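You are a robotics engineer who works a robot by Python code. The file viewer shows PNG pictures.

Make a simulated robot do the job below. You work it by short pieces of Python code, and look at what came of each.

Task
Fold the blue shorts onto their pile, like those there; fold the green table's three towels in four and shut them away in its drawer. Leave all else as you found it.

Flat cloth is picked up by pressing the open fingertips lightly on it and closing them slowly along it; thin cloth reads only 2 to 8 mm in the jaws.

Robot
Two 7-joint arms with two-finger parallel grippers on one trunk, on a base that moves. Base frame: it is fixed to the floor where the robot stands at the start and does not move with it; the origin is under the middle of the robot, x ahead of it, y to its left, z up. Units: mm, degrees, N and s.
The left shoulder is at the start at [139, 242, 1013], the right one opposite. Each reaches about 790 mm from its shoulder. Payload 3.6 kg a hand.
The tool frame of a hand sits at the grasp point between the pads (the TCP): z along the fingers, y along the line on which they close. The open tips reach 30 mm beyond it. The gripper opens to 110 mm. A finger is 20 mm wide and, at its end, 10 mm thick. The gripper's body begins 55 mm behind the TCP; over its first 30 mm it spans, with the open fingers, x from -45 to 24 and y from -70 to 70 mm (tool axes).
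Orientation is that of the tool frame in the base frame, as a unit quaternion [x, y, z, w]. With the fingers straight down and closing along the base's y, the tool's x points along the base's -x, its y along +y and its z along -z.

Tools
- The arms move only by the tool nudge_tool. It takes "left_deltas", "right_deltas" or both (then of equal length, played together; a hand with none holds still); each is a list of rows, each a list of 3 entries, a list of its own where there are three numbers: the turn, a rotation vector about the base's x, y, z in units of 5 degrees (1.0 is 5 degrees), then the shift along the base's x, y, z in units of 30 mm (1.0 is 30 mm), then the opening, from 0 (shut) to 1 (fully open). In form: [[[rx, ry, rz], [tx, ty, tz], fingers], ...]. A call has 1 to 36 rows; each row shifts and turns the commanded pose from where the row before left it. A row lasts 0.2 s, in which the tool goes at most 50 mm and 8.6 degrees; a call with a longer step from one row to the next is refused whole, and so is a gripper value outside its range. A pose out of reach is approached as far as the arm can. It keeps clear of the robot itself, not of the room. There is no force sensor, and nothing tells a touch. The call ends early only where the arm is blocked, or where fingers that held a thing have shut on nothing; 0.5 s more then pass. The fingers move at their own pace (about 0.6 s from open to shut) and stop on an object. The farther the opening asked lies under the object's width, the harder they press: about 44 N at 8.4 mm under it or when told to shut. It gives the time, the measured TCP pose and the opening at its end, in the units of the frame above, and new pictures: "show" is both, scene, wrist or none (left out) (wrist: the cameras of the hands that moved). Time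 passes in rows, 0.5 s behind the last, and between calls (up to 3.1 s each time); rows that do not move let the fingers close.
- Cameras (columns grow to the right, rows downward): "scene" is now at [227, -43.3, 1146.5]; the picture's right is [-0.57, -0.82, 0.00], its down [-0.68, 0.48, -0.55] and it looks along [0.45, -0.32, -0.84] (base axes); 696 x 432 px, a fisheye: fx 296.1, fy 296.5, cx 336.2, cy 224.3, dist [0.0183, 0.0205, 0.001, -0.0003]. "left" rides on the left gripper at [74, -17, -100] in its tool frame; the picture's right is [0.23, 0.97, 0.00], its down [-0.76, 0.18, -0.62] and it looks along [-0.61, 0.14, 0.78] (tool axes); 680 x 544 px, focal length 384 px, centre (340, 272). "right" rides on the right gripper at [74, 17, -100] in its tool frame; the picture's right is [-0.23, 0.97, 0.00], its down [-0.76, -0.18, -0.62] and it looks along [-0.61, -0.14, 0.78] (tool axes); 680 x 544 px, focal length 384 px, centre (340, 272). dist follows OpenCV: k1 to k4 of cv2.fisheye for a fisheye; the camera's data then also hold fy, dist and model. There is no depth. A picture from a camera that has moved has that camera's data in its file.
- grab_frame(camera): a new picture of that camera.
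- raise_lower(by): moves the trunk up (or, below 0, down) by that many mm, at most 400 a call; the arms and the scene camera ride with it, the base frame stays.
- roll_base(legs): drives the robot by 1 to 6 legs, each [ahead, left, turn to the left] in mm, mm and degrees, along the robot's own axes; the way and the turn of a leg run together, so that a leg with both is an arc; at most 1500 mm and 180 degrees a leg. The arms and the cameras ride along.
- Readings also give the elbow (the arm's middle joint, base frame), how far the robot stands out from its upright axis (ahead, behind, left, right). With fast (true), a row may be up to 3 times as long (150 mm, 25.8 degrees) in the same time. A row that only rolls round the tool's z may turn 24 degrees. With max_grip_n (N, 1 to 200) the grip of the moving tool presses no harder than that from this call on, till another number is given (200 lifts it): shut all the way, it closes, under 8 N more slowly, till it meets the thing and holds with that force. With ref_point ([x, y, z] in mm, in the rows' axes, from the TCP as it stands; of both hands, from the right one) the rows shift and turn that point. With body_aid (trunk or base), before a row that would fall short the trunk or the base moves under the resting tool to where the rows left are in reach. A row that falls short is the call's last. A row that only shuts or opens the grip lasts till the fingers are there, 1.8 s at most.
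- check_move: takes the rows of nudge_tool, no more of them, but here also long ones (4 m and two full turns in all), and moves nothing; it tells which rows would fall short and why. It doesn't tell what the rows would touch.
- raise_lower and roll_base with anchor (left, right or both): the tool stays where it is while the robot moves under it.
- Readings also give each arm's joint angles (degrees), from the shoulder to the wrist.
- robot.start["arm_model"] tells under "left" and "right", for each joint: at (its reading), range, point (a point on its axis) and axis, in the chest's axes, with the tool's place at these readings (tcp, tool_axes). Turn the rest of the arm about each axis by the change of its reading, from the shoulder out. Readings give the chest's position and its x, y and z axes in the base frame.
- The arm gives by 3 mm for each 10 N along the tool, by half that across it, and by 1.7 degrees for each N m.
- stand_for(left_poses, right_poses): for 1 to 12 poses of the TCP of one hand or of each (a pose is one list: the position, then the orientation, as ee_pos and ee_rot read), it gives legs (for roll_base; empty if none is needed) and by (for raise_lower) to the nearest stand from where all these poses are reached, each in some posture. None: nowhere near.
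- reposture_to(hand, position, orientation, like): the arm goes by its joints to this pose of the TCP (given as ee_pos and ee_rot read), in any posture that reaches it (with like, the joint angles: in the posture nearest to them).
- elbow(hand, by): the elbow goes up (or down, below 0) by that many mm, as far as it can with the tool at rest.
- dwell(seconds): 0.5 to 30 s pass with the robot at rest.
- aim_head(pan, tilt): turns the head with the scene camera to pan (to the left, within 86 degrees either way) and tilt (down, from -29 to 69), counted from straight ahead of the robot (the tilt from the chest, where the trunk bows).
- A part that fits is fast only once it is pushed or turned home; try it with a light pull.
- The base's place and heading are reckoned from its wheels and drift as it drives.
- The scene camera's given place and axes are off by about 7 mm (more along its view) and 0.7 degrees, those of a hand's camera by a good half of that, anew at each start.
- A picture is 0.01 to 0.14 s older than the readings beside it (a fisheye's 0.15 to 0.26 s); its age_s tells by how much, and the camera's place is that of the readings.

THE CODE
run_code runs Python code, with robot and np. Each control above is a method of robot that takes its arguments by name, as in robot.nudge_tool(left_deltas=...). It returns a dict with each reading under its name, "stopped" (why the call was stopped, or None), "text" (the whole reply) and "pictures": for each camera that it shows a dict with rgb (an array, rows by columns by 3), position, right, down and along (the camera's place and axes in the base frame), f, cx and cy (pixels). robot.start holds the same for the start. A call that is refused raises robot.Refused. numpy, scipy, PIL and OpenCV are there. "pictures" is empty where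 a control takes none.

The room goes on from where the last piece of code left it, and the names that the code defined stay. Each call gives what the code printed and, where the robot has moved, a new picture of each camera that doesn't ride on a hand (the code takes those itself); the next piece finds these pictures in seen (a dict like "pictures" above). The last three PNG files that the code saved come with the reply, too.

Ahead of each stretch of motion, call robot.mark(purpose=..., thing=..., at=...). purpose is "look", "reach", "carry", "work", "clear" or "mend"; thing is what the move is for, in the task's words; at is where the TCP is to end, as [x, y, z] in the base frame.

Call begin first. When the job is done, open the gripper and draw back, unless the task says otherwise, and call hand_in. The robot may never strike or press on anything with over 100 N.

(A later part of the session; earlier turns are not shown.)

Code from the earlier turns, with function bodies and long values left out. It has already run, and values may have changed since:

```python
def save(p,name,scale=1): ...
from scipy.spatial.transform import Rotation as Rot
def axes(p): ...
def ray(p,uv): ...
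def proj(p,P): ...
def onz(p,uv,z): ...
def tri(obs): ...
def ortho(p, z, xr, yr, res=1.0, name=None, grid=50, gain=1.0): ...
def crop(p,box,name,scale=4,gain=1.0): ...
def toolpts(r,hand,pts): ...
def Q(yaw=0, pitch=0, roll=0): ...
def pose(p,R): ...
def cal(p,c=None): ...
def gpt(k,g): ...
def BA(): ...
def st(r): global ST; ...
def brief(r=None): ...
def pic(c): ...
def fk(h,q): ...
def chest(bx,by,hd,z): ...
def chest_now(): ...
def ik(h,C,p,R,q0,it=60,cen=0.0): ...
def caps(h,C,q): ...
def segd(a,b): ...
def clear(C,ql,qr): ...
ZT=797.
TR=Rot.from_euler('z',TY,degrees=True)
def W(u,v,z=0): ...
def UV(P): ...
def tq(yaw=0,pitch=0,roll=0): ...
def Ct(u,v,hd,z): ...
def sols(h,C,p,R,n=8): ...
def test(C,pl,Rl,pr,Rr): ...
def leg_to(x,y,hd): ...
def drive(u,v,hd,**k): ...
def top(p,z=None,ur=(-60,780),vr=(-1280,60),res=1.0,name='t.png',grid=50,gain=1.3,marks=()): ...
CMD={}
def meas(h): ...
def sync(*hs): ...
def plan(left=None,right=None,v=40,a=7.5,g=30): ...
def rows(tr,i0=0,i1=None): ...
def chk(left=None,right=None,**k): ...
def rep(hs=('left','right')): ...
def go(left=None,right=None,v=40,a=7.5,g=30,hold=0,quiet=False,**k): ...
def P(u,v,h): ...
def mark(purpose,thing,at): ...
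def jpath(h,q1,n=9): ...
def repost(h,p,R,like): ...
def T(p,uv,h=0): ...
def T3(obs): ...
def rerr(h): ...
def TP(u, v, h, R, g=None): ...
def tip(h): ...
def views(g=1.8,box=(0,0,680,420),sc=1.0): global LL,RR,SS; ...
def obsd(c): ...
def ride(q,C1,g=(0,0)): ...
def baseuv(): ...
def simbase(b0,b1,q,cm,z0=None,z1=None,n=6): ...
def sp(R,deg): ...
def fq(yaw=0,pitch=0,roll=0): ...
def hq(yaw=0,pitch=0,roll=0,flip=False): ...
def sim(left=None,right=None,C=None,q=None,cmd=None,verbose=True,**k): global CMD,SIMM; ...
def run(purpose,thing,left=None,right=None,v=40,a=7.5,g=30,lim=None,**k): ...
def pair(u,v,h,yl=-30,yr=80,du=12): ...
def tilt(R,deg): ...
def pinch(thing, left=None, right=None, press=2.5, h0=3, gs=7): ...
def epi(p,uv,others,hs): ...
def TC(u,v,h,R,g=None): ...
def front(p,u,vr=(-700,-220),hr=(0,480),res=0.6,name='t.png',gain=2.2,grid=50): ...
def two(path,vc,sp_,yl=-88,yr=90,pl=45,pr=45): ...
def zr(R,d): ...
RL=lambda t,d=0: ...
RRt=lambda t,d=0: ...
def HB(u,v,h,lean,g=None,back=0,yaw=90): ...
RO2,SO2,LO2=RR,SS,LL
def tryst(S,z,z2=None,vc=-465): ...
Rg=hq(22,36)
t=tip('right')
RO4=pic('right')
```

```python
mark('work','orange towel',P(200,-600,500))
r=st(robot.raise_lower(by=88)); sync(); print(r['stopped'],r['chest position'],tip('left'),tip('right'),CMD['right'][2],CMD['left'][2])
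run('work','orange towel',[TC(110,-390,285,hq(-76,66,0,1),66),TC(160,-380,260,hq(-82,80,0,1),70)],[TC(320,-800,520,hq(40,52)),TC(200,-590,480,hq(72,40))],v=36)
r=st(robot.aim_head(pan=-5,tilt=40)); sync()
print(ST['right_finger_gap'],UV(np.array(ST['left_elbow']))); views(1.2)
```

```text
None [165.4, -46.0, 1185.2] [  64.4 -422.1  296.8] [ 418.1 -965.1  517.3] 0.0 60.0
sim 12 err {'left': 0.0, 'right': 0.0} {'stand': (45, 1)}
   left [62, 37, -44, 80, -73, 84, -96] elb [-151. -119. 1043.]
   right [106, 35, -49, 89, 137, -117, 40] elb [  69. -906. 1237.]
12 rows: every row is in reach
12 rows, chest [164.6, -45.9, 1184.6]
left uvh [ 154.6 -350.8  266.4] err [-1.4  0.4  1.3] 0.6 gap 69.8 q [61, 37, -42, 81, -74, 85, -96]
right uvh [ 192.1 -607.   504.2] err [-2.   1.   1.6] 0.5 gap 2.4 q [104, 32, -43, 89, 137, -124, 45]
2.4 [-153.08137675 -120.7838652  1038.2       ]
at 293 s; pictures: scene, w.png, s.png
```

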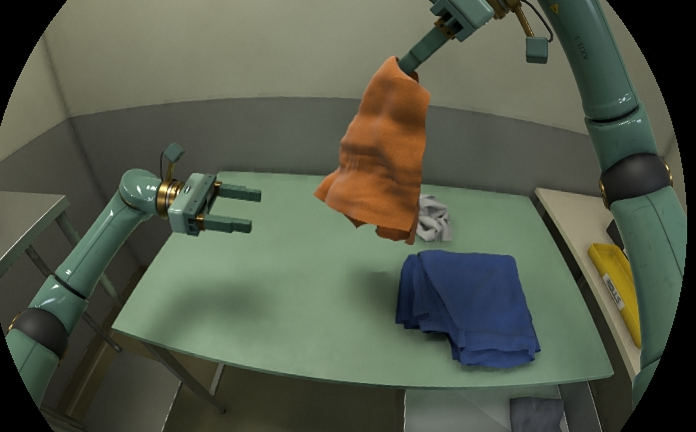

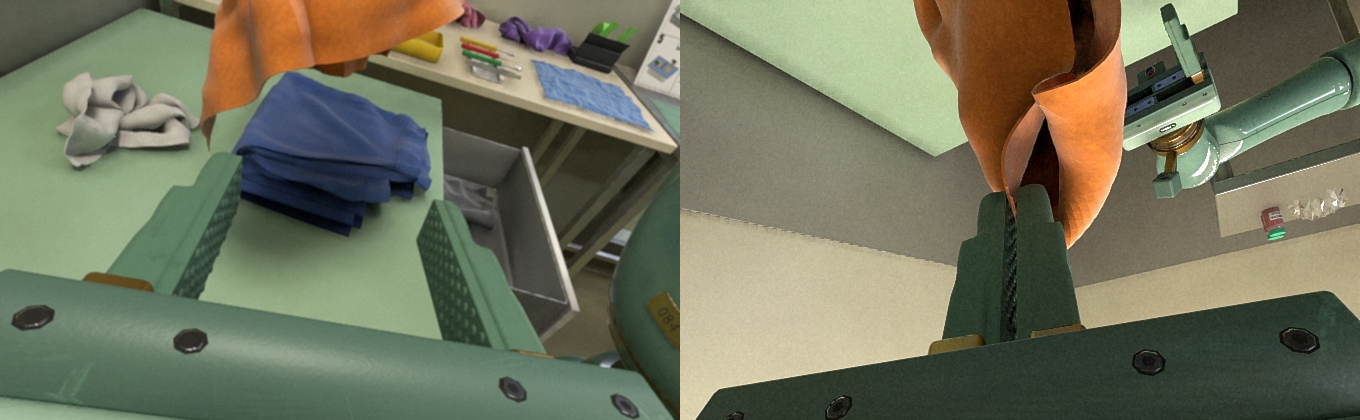

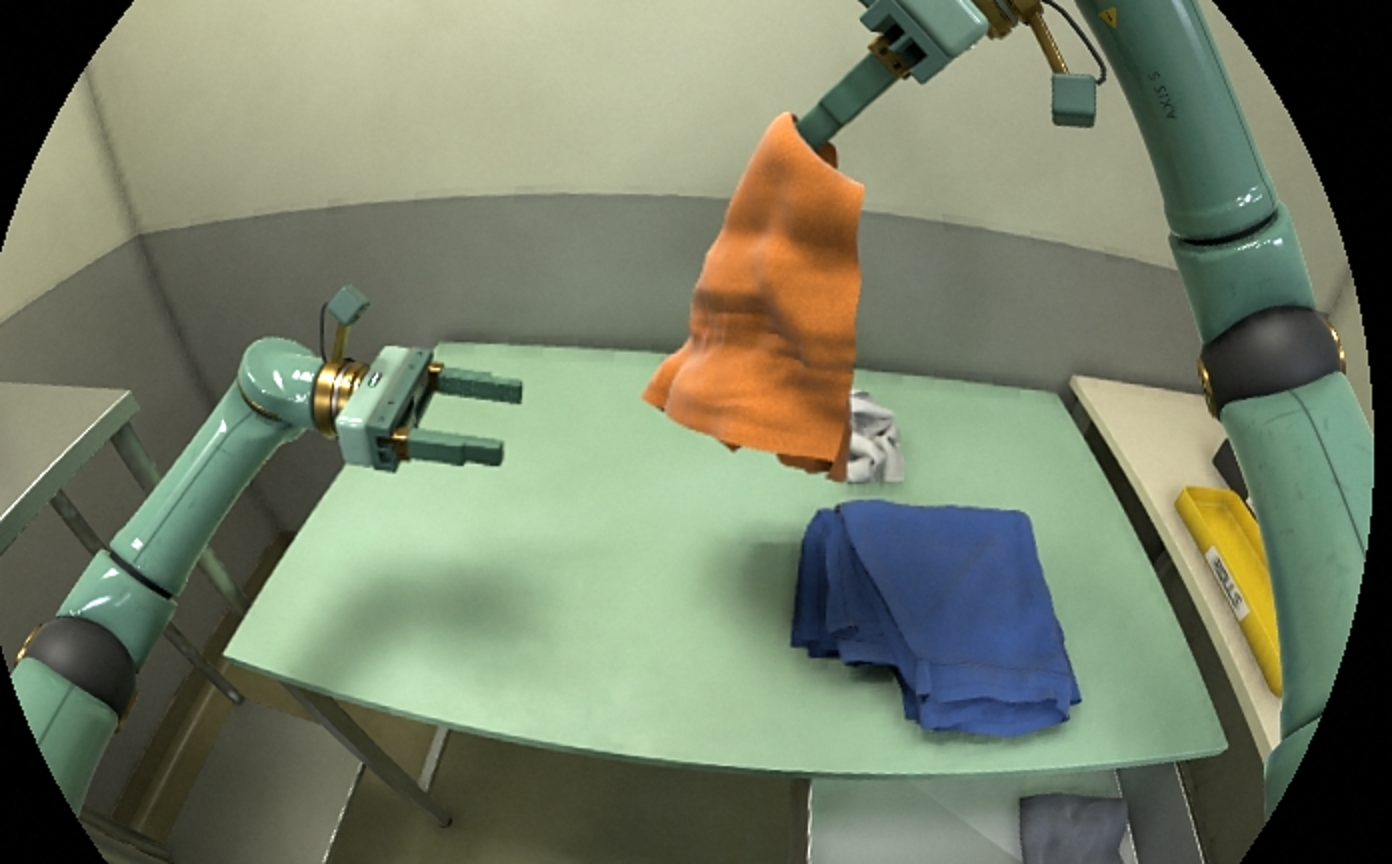

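```python
crop(SS,(295,40,455,260),'c1.png',4.5,1.3); crop(LL,(170,0,490,170),'c2.png',3.5,1.3); crop(RR,(200,0,480,280),'c3.png',3.2,1.4)
print(tip('right'))
for a,b in(((321,199),(209,152)),((411,232),(464,12)),((419,239),(365,65)),((334,208),(215,110))):
    X,e=T3([(SS,a),(LL,b)]); print(X,e,round(np.linalg.norm(X-tip('right'))))
```

```text
[ 197.8 -589.8  475.8]
[ 252.1 -469.4  211.9] [10.5, 10.5] 295
[ 109.2 -623.1  284.9] [1.7, 1.7] 213
[ 173.4 -653.   216.5] [0.7, 0.7] 268
[ 252.8 -499.3  210.5] [4.3, 4.3] 286
at 293 s; pictures: c1.png, c2.png, c3.png
```

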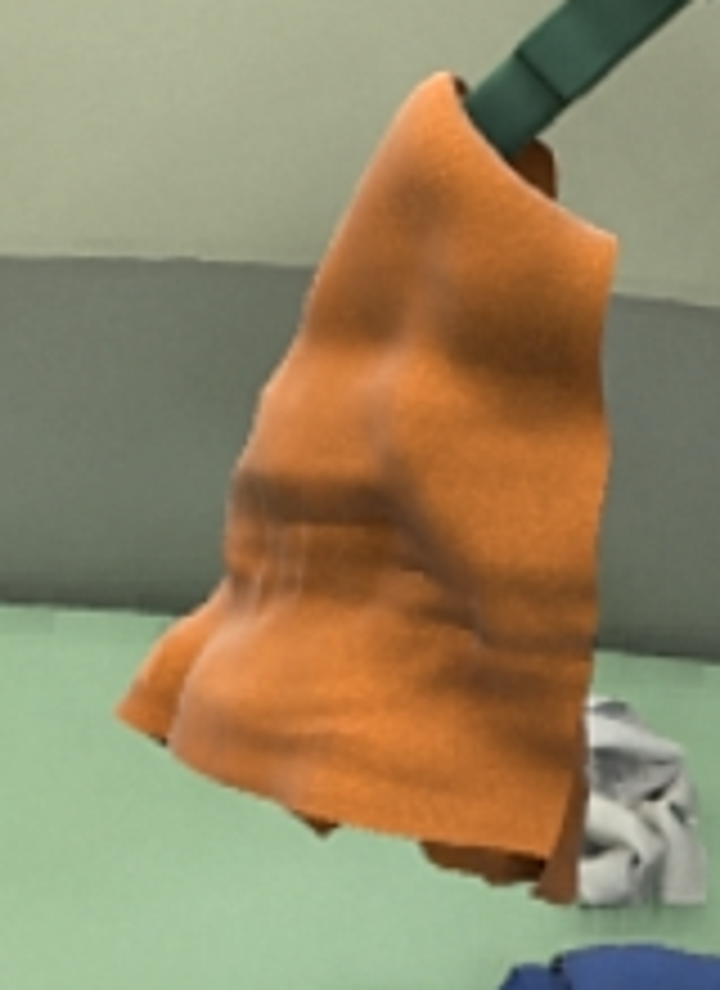

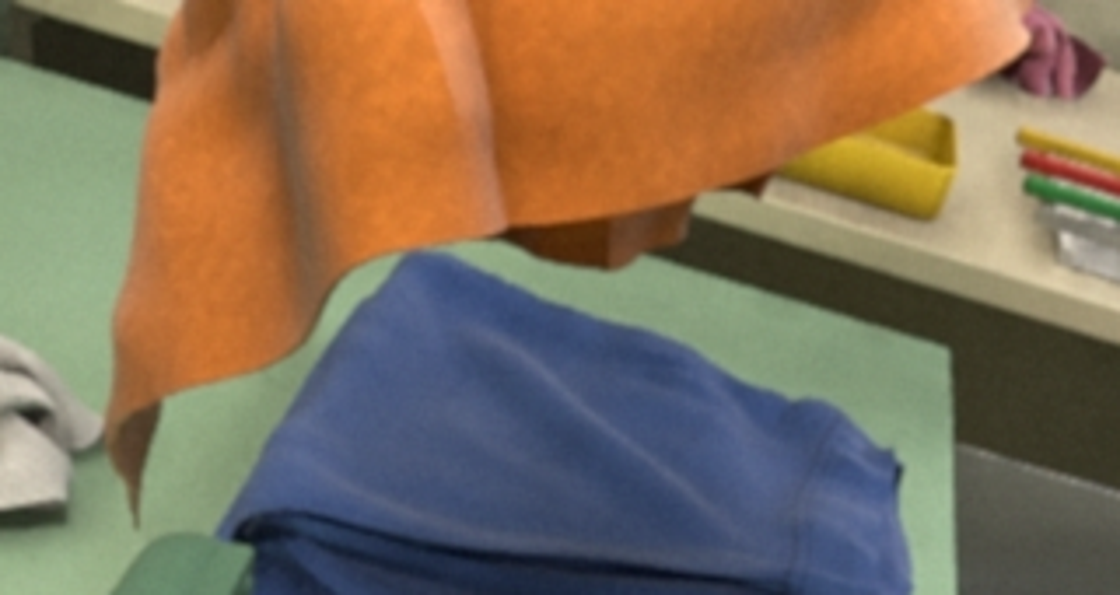

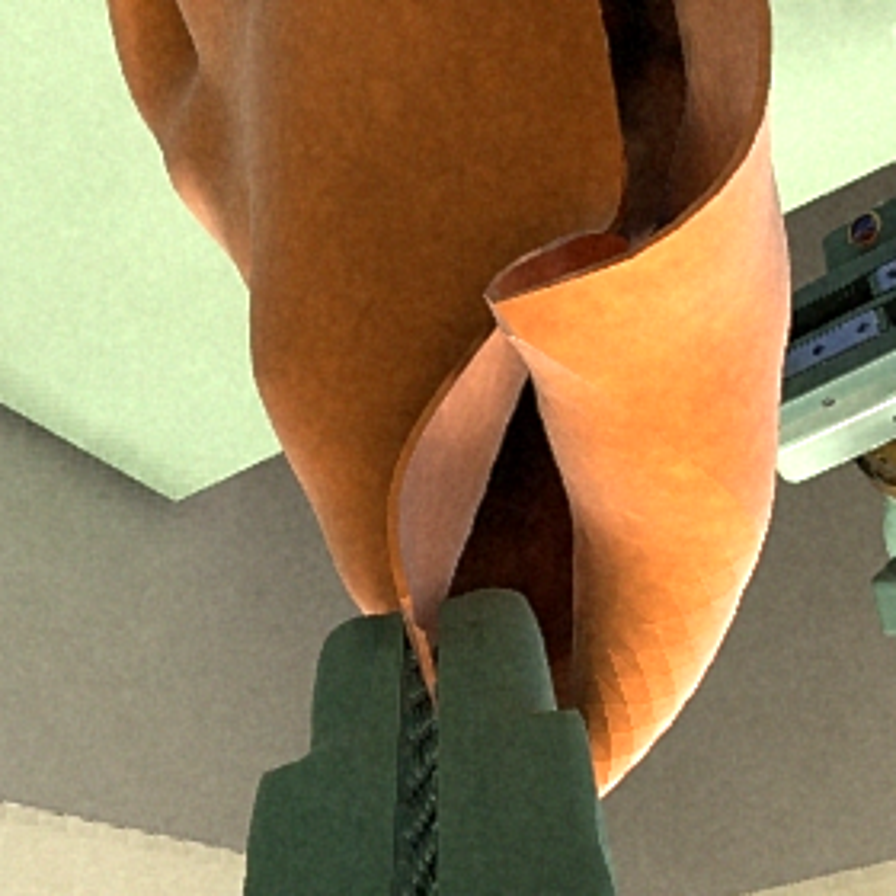

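```python
gr=np.array([250,-610,490]); psi=-22
d=Rot.from_euler('z',psi-72,degrees=True).apply(np.array([109.2,-623.1,284.9])-[198,-590,482]); c=gr+d; print(c)
Rl=hq(psi-19,100,0,1); zl=TR.inv().apply(Rl.apply([0,0,1])); s=c-zl*85+[0,0,12]
wl=[TC(*s,Rl,70)]; wr=[TC(*gr,hq(psi,40))]
print(s); sim(wl,wr); chk(wl,wr)
sim(wl+[TC(*(c+zl*25+[0,0,12]),Rl)],wr)
```

```text
[ 223.1750048  -519.10737306  292.9       ]
[ 159.99927791 -464.18955151  290.1399049 ]
sim 13 err {'left': 0.0, 'right': 0.0} {'stand': (95, 2)}
   left [31, 27, -34, 120, -131, 23, -19] elb [-227. -184.  928.]
   right [141, 16, -102, 77, 133, -126, 131] elb [  13. -817. 1385.]
13 rows: every row is in reach
sim 16 err {'left': 0.0, 'right': 0.0} {'stand': (93, 2)}
   left [43, 8, -36, 101, -135, 27, -25] elb [-146. -267.  937.]
   right [142, 16, -103, 77, 133, -124, 130] elb [  11. -817. 1388.]
at 296 s; pictures: scene
```

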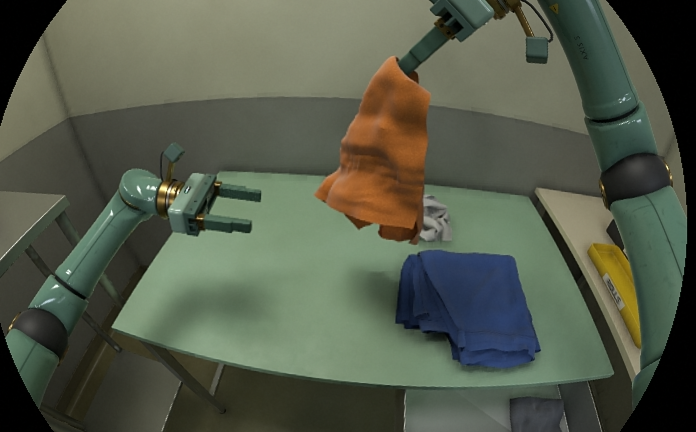

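```python
run('reach','orange towel',wl,wr)
views(1.2); crop(SS,(270,20,500,280),'s.png',4,1.3); print(tip('left'),tip('right'))
```

```text
sim 13 err {'left': 0.0, 'right': 0.0} {'stand': (95, 2)}
   left [31, 27, -34, 120, -131, 23, -19] elb [-227. -184.  928.]
   right [141, 16, -102, 77, 133, -126, 131] elb [  13. -817. 1385.]
13 rows: every row is in reach
13 rows, chest [164.5, -46.0, 1184.9]
left uvh [ 137.3 -444.1  284.7] err [-0.8  1.  -0.3] 0.3 gap 69.8 q [32, 28, -34, 120, -131, 22, -18]
right uvh [ 232.9 -602.4  512.2] err [ 0.5  0.5 -0.4] 0.3 gap 2.4 q [135, 17, -92, 77, 132, -137, 138]
[ 159.2 -463.2  280.5] [ 250.5 -609.6  483.6]
at 301 s; pictures: scene, w.png, s.png
```

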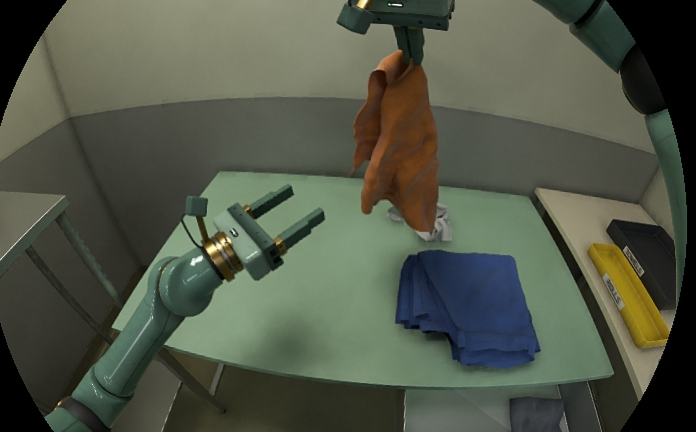

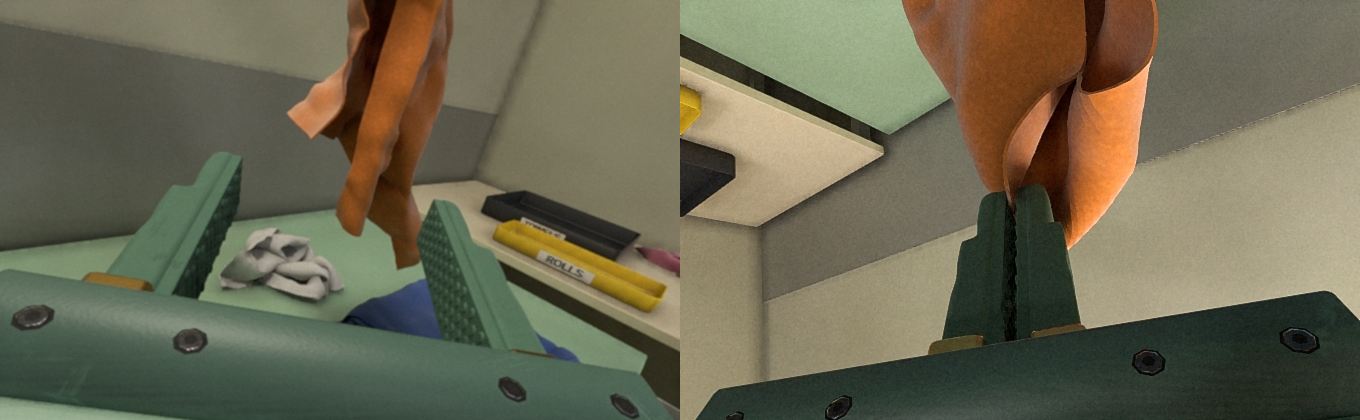

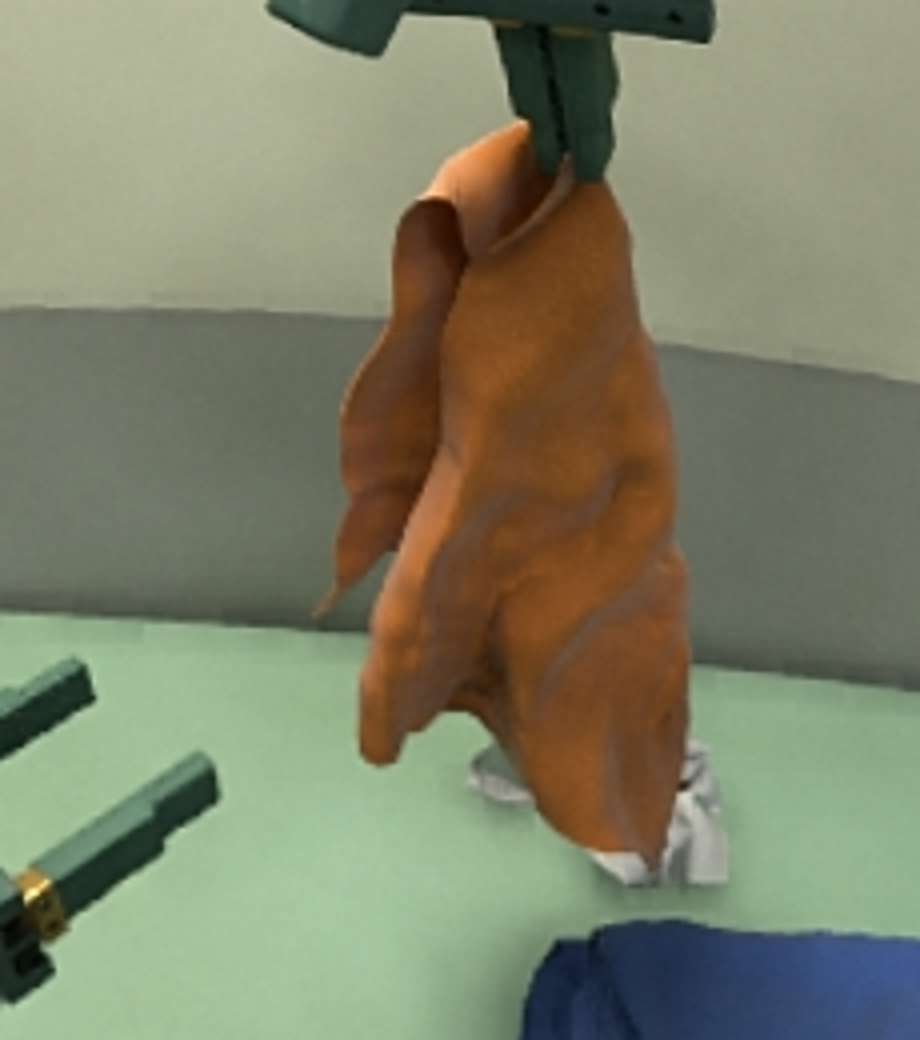

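```python
crop(LL,(260,0,470,280),'c2.png',4,1.3)
SO5,LO5=SS,LL
print(T3([(SS,(348.5,174)),(LL,(287,112))]))
epi(SS,(348.5,174),[LL,RR],[260,280,290,300])
def ray_marks(p,uv,o,ds):
    c=cal(p); X0=np.array(c['position'],float); X1=onz(c,uv,X0[2]-10)[0]; d=(X1-X0)/np.linalg.norm(X1-X0)
    for s in ds: X=X0+d*s; print('  ',s,(UV(X)-[0,0,ZT]).round(),proj(cal(o),X)[0].round(1))
for uv in((287,112),(311,139),(315,85),(345,62),(322,132)):
    print(uv); ray_marks(LL,uv,SS,[210,230,250,270,290])
```

```text
(array([ 256.6, -519.2,  292.8]), [11.1, 11.1])
260 [ 292. -521.] d 244 [[259.0, 164.0], [469.0, -271.0]]
280 [ 258. -523.] d 221 [[296.0, 150.0], [453.0, -340.0]]
290 [ 242. -525.] d 212 [[317.0, 142.0], [442.0, -387.0]]
300 [ 225. -526.] d 203 [[341.0, 133.0], [429.0, -445.0]]
(287, 112)
   210 [ 229. -490.  307.] [327.1 167.4]
   230 [ 245. -502.  304.] [335.6 164.7]
   250 [ 260. -514.  302.] [343.6 162.2]
   270 [ 276. -526.  299.] [351.3 159.8]
   290 [ 292. -538.  297.] [358.5 157.6]
(311, 139)
   210 [ 219. -500.  297.] [332.1 176.1]
   230 [ 234. -513.  294.] [341. 174.]
   250 [ 248. -526.  290.] [349.5 172. ]
   270 [ 263. -539.  286.] [357.5 170.2]
   290 [ 278. -552.  283.] [365.1 168.4]
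(315, 85)
   210 [ 223. -499.  322.] [332.3 161.7]
   230 [ 238. -512.  321.] [341.5 158.5]
   250 [ 253. -525.  320.] [350.2 155.5]
   270 [ 268. -538.  318.] [358.4 152.8]
   290 [ 284. -551.  317.] [366.3 150.1]
(345, 62)
   210 [ -87. -217.  334.] [ 61.1 279. ]
   230 [-102. -203.  334.] [ 48.2 285.7]
   250 [-116. -190.  334.] [ 35.6 292.4]
   270 [-131. -176.  334.] [ 23.4 298.9]
   290 [-145. -162.  334.] [ 11.5 305.4]
(322, 132)
   210 [ 216. -504.  302.] [334.4 174.8]
   230 [ 231. -517.  298.] [343.5 172.6]
   250 [ 245. -530.  295.] [352.2 170.5]
   270 [ 260. -544.  292.] [360.5 168.5]
   290 [ 274. -557.  289.] [368.4 166.7]
at 301 s; pictures: c2.png
```

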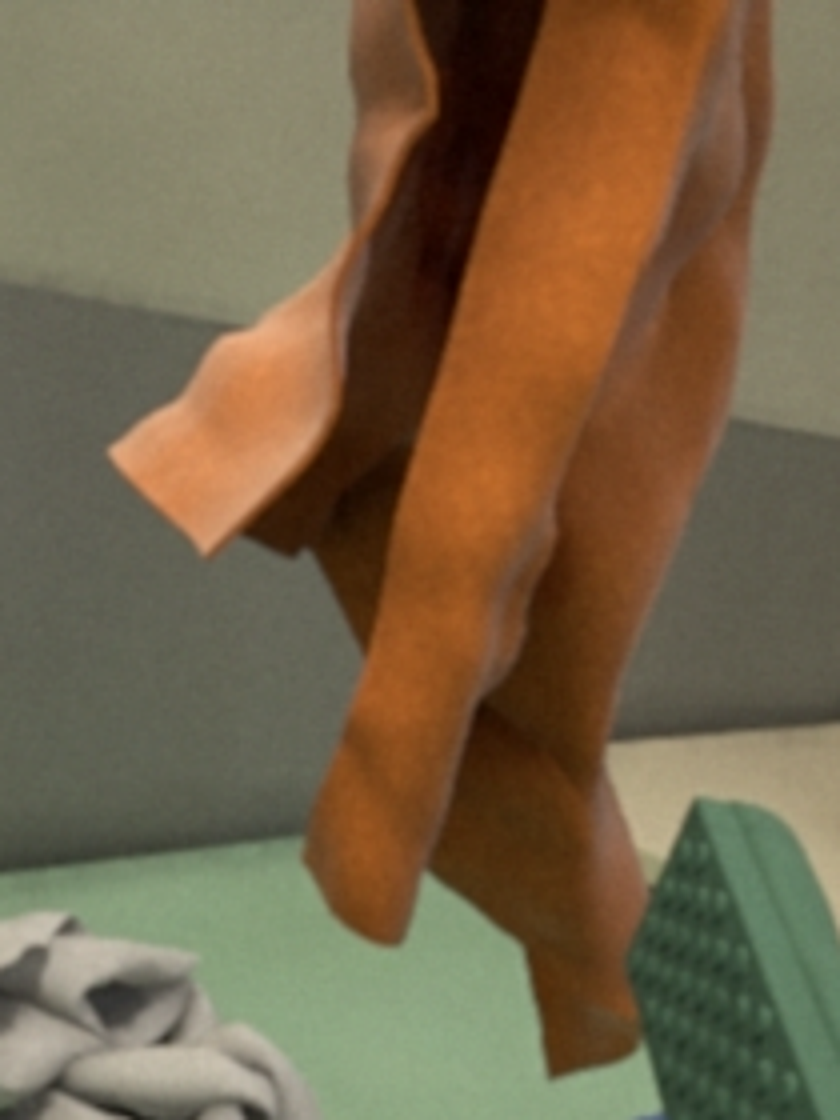

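```python
def curve3(pa,A,pb,B):
    B=np.array(B,float); t=np.linspace(0,len(B)-1,(len(B)-1)*12+1); Bd=np.stack([np.interp(t,np.arange(len(B)),B[:,k]) for k in(0,1)],1); out=[]
    for a in A:
        r=[T3([(pa,a),(pb,tuple(b))]) for b in Bd]; i=int(np.argmin([x[1][0] for x in r])); out.append(r[i][0]); print(a,Bd[i].round(),r[i][0],r[i][1][0])
    return np.array(out)
E=curve3(SS,[(349,173.5),(353.7,166),(354.5,156),(357.5,144),(355,130),(356,120)],LL,[(311,139),(325,127),(340,112),(345,95),(343,75),(352,52),(368,25),(362,0)])
F=curve3(SS,[(361,205),(362,185),(370,158),(380,130)],LL,[(350,235),(336,215),(352,165),(360,125),(376,65),(396,0)])
def tool_of(X,c,R): return ((TR.inv()*R).inv().apply(np.array(X,float)-c)).round()
c=np.array([267,-537,305.])
for s_ in(0,15,-15):
    Rl=sp(hq(-27,106,0,1),s_); print(s_,TR.inv().apply(Rl.apply([0,1,0])).round(2),tool_of(np.r_[E[:4],[[284,-532,298]]],c,Rl).tolist(),tool_of(F,c,Rl).tolist())
```

```text
(349, 173.5) [311. 139.] [ 246.4 -524.7  289.4] 1.2
(353.7, 166) [340. 112.] [ 236.3 -533.2  309.4] 0.0
(354.5, 156) [344.  80.] [ 239.6 -533.6  326.2] 0.2
(357.5, 144) [363.  34.] [ 236.2 -537.7  350.1] 0.0
(355, 130) [362.   0.] [ 241.4 -534.2  368.1] 3.8
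(356, 120) [362.   0.] [ 249.8 -537.5  375.2] 10.7
(361, 205) [344. 227.] [ 226.  -549.9  238.2] 0.2
(362, 185) [351. 169.] [ 231.7 -549.   276.4] 0.2
(370, 158) [369.  90.] [ 241.5 -559.1  323.7] 0.3
(380, 130) [396.   0.] [ 248.  -571.3  372.7] 0.5
0 [-0.45 -0.89  0.  ] [[-8.0, -2.0, -27.0], [12.0, 11.0, -27.0], [28.0, 9.0, -19.0], [51.0, 15.0, -14.0], [-10.0, -12.0, 10.0]] [[-56.0, 30.0, -48.0], [-20.0, 27.0, -33.0], [21.0, 31.0, -7.0], [65.0, 39.0, 17.0]]
15 [-0.37 -0.89 -0.25] [[-9.0, 1.0, -27.0], [15.0, 7.0, -27.0], [29.0, 2.0, -19.0], [53.0, 1.0, -14.0], [-13.0, -9.0, 10.0]] [[-46.0, 44.0, -48.0], [-13.0, 31.0, -33.0], [29.0, 25.0, -7.0], [73.0, 21.0, 17.0]]
-15 [-0.5  -0.83  0.25] [[-8.0, -4.0, -27.0], [9.0, 13.0, -27.0], [24.0, 16.0, -19.0], [45.0, 27.0, -14.0], [-7.0, -14.0, 10.0]] [[-62.0, 15.0, -48.0], [-27.0, 21.0, -33.0], [13.0, 36.0, -7.0], [53.0, 55.0, 17.0]]
at 301 s; pictures: none, as the robot has not moved
```

```python
Rl=sp(hq(-27,106,0,1),15); zl=TR.inv().apply(Rl.apply([0,0,1])); c=np.array([266,-532,304.])
run('reach','orange towel',[TC(*(c-55*zl),Rl,36),TC(*c,Rl,36)],None,v=[25,15])
views(1.2); crop(SS,(270,20,500,280),'s.png',4,1.3); crop(LL,(170,0,520,330),'c1.png',2.5,1.3)
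```

```text
sim 7 err {'left': 0.0} {'body': (113, 6)}
   left [32, -11, -24, 97, -146, 23, -56] elb [-175. -375.  913.]
7 rows: every row is in reach
7 rows, chest [164.7, -46.1, 1184.3]
left uvh [ 240.6 -518.7  295.8] err [-0.1  0.4 -0.1] 0.4 gap 35.7 q [33, -8, -27, 97, -151, 21, -46]
at 306 s; pictures: scene, w.png, s.png, c1.png
```

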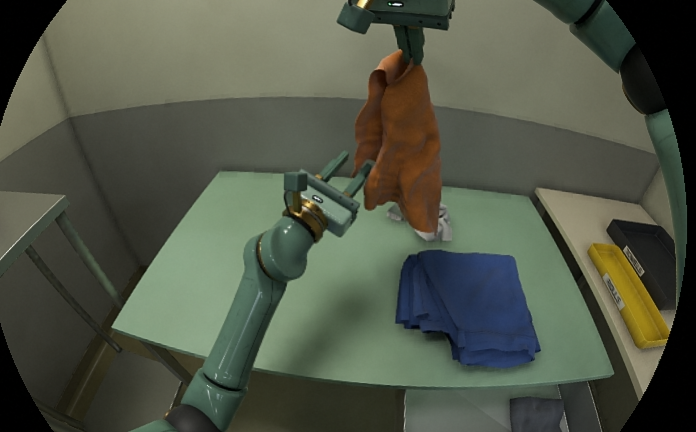

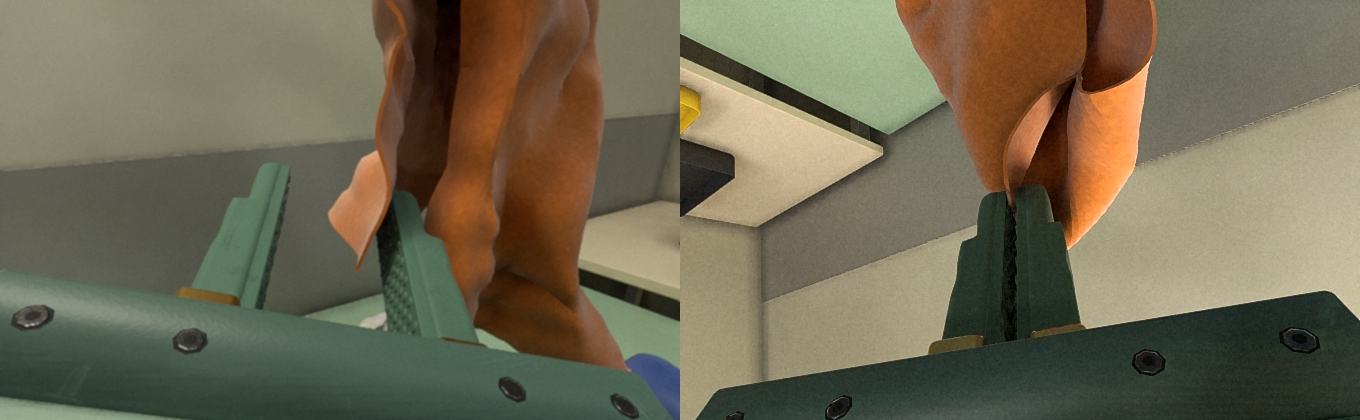

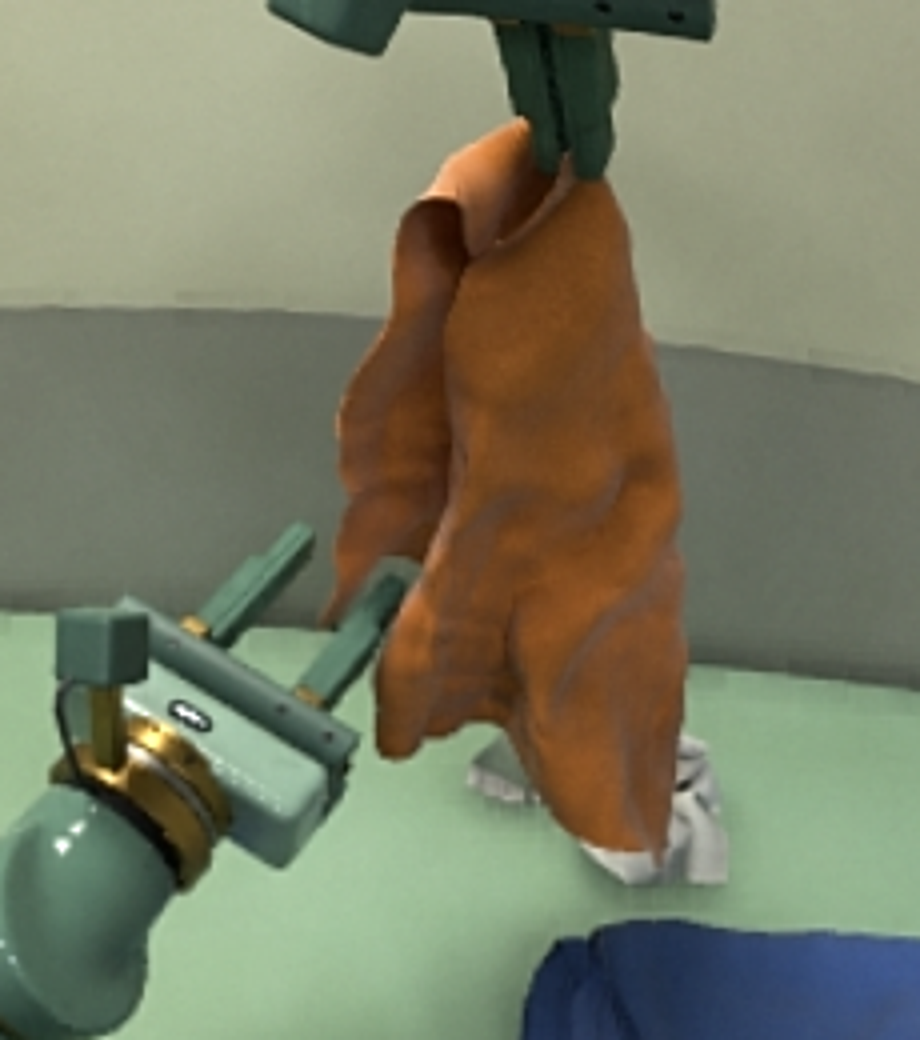

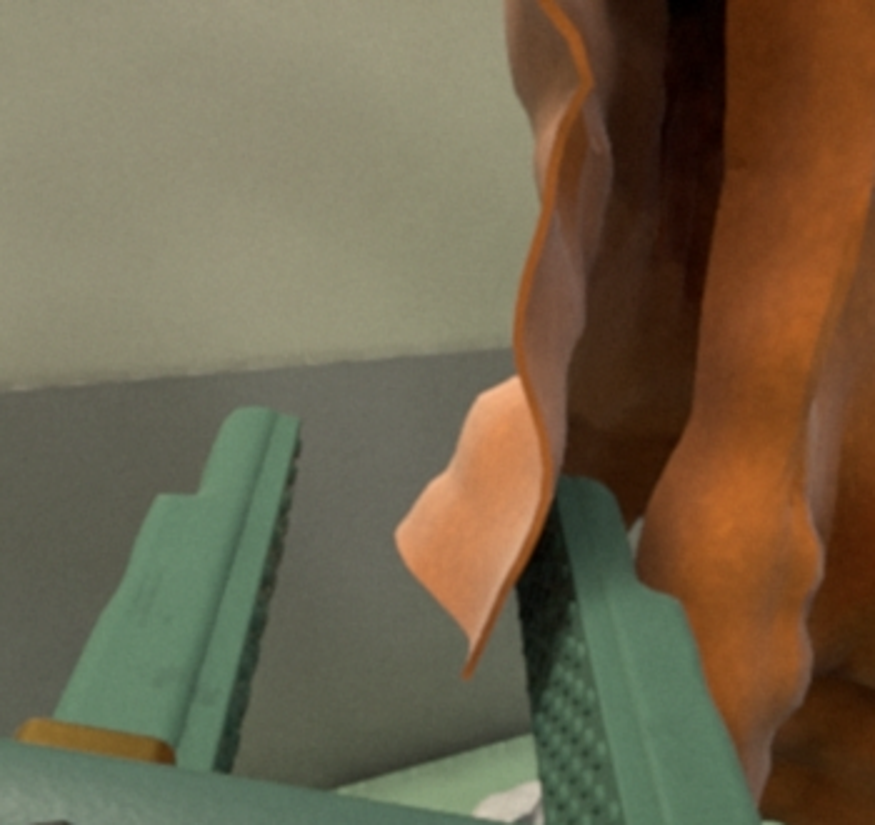

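```python
X,e=T3([(SS,(351,176.5)),(LL,(357,271))]); print(X,e,tool_of(X,c,Rl))
X2,e=T3([(LO5,(311,139)),(LL,(357,271))]); print(X2,e,tool_of(X2,c,Rl))
dz=float(np.clip(tool_of(X,c,Rl)[2]+24,0,12)); c2=c+dz*zl
run('work','orange towel',[TC(*c2,Rl,28),(None,None,0)],None,g=14,hold=1)
print(ST['left_finger_gap'],tip('left'),tip('right'),np.linalg.norm(tip('left')-tip('right')))
views(1.2)
```

```text
[ 243.4 -529.   283.8] [0.1, 0.1] [-11.  11. -26.]
[ 243.8 -525.8  287.7] [4.3, 4.3] [ -8.   7. -26.]
sim 3 err {'left': 0.0} {'body': (112, 3)}
   left [31, -11, -24, 97, -145, 24, -56] elb [-175. -377.  912.]
3 rows: every row is in reach
4 rows, chest [164.8, -46.1, 1184.3]
left uvh [ 240.2 -518.7  296. ] err [-0.5  0.4  0.1] 0.5 gap 1.9 q [33, -8, -27, 97, -151, 22, -46]
1.9 [ 265.4 -531.7  295.2] [ 250.7 -609.8  483.4] 204.29131161162968
at 308 s; pictures: scene, w.png, s.png
```

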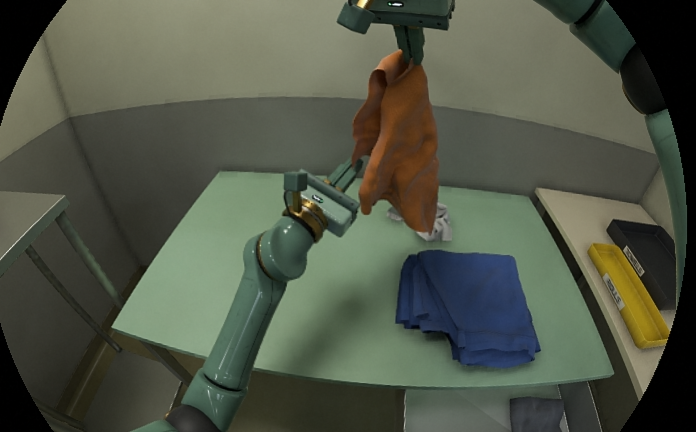

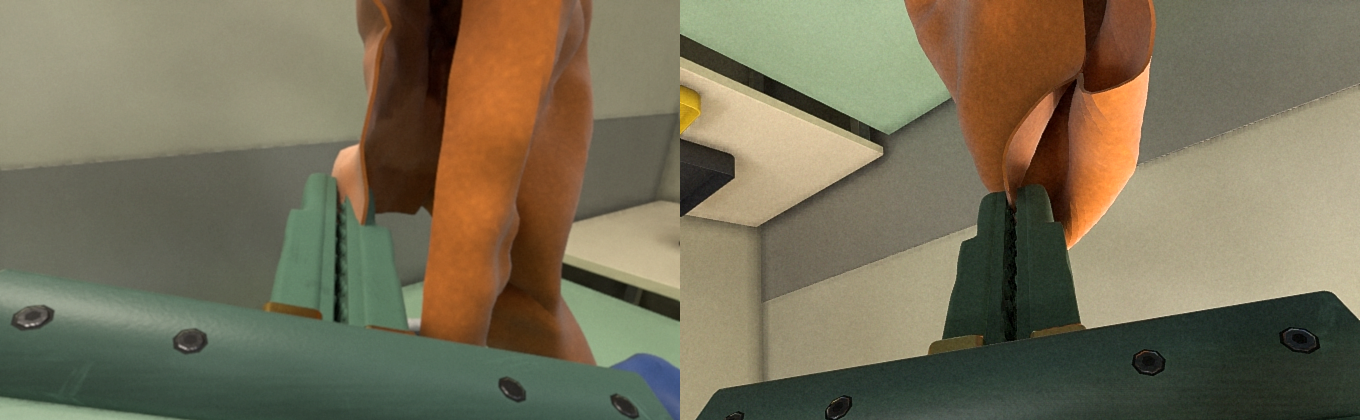

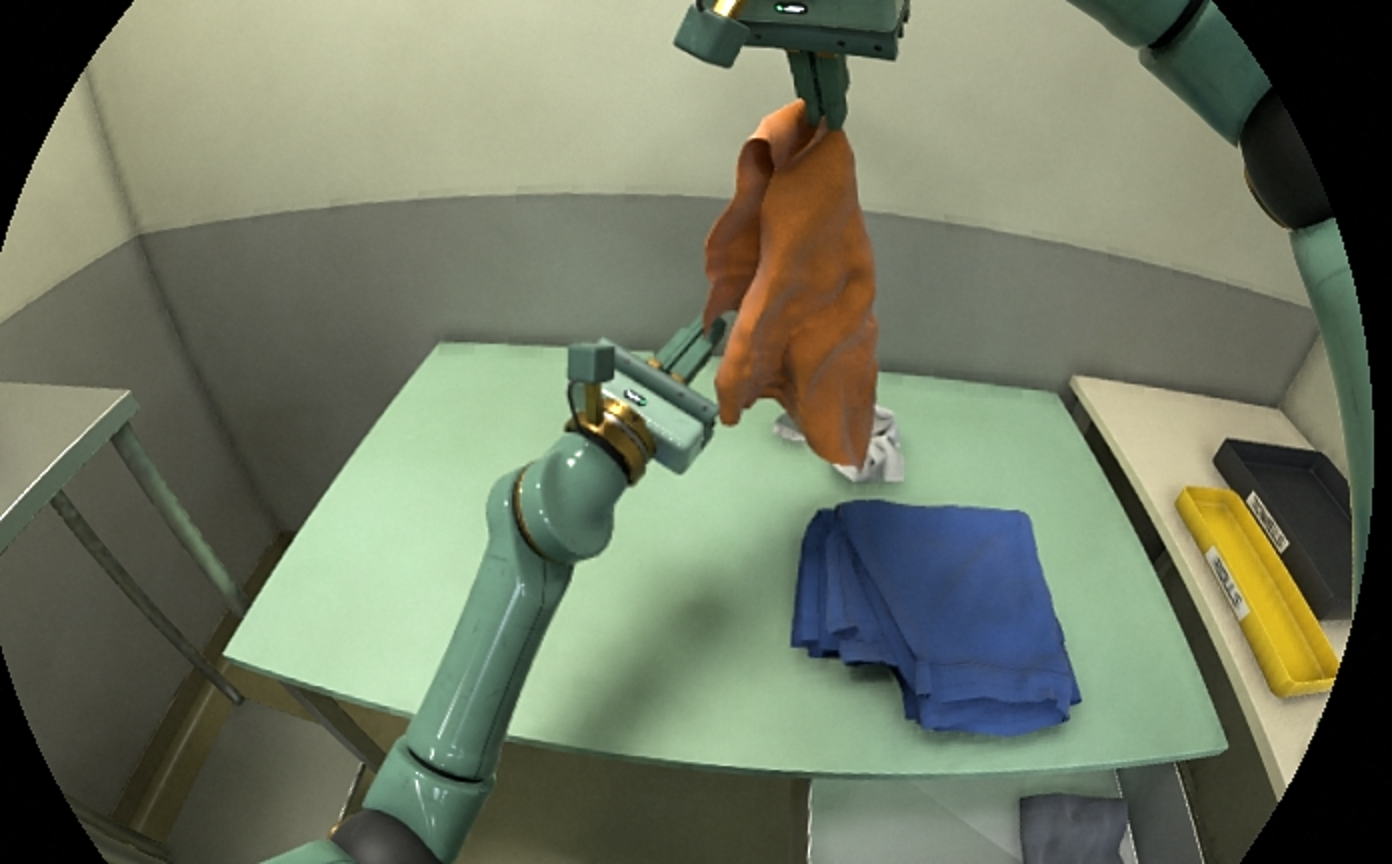

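```python
wl=[TC(225,-435,335,hq(-55,78,0,1)),TC(170,-350,400,hq(-88,42,0,1))]
wr=[TC(220,-592,455,hq(35,40)),TC(170,-575,400,hq(90,40))]
run('work','orange towel',wl,wr,v=30,a=7)
print(ST['left_finger_gap'],ST['right_finger_gap'],rerr('left'),rerr('right'))
views(1.2)
```

```text
sim 16 err {'left': 0.0, 'right': 0.0} {'stand': (111, 12)}
   left [105, 30, -64, 63, -102, 122, -97] elb [ -85. -146. 1226.]
   right [99, 40, -55, 96, 140, -104, 17] elb [  64. -929. 1200.]
16 rows: every row is in reach
16 rows, chest [164.7, -46.0, 1184.6]
left uvh [ 169.3 -329.9  421.8] err [-0.1  0.3 -0.1] 0.2 gap 1.9 q [102, 29, -57, 63, -109, 126, -98]
right uvh [ 170.6 -593.4  422.3] err [ 0.6  0.6 -0.3] 0.3 gap 2.4 q [90, 33, -40, 96, 139, -120, 27]
1.9 2.4 [-0.14  0.06  0.13] [ 0.09  0.29 -0.13]
at 314 s; pictures: scene, w.png, s.png
```

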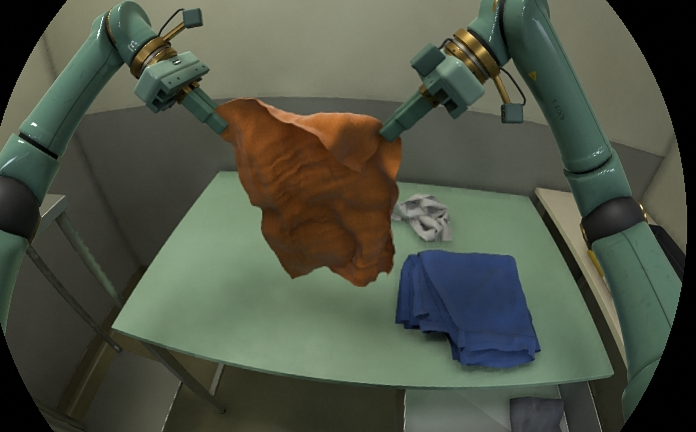

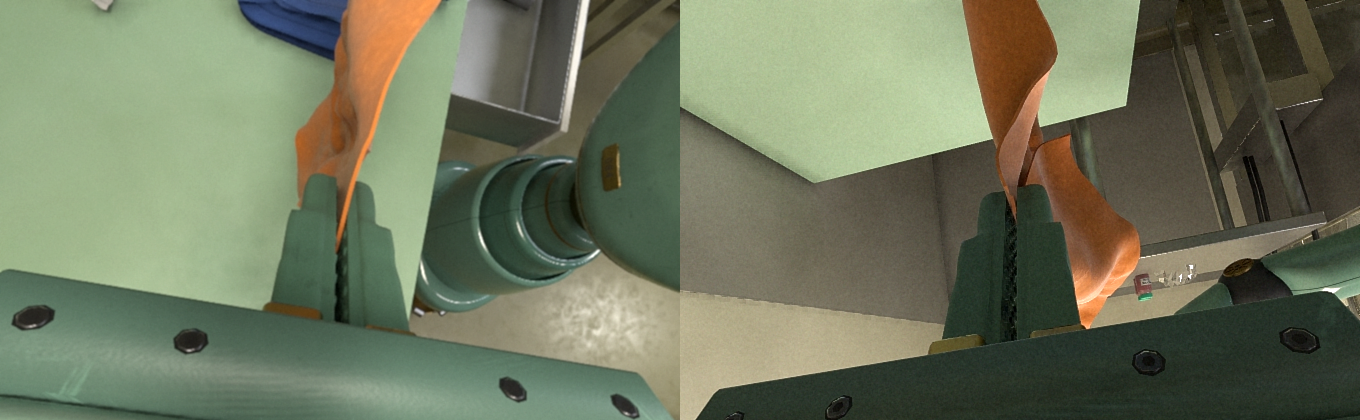

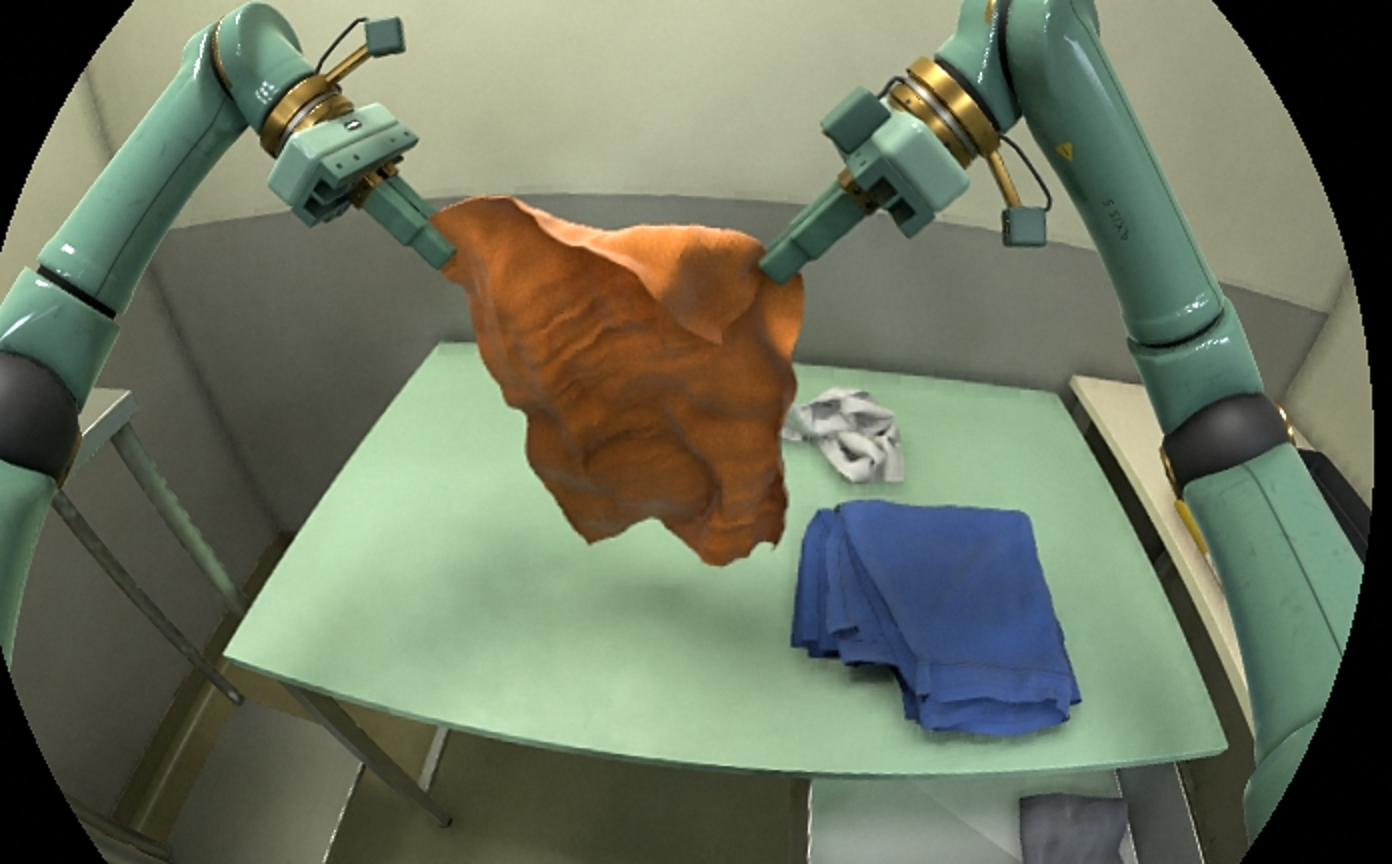

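```python
front(SS,170); crop(SS,(190,70,430,310),'c1.png',4,1.5); crop(RR,(240,0,500,340),'c2.png',3,1.5)
```

```text
at 314 s; pictures: t.png, c1.png, c2.png
```

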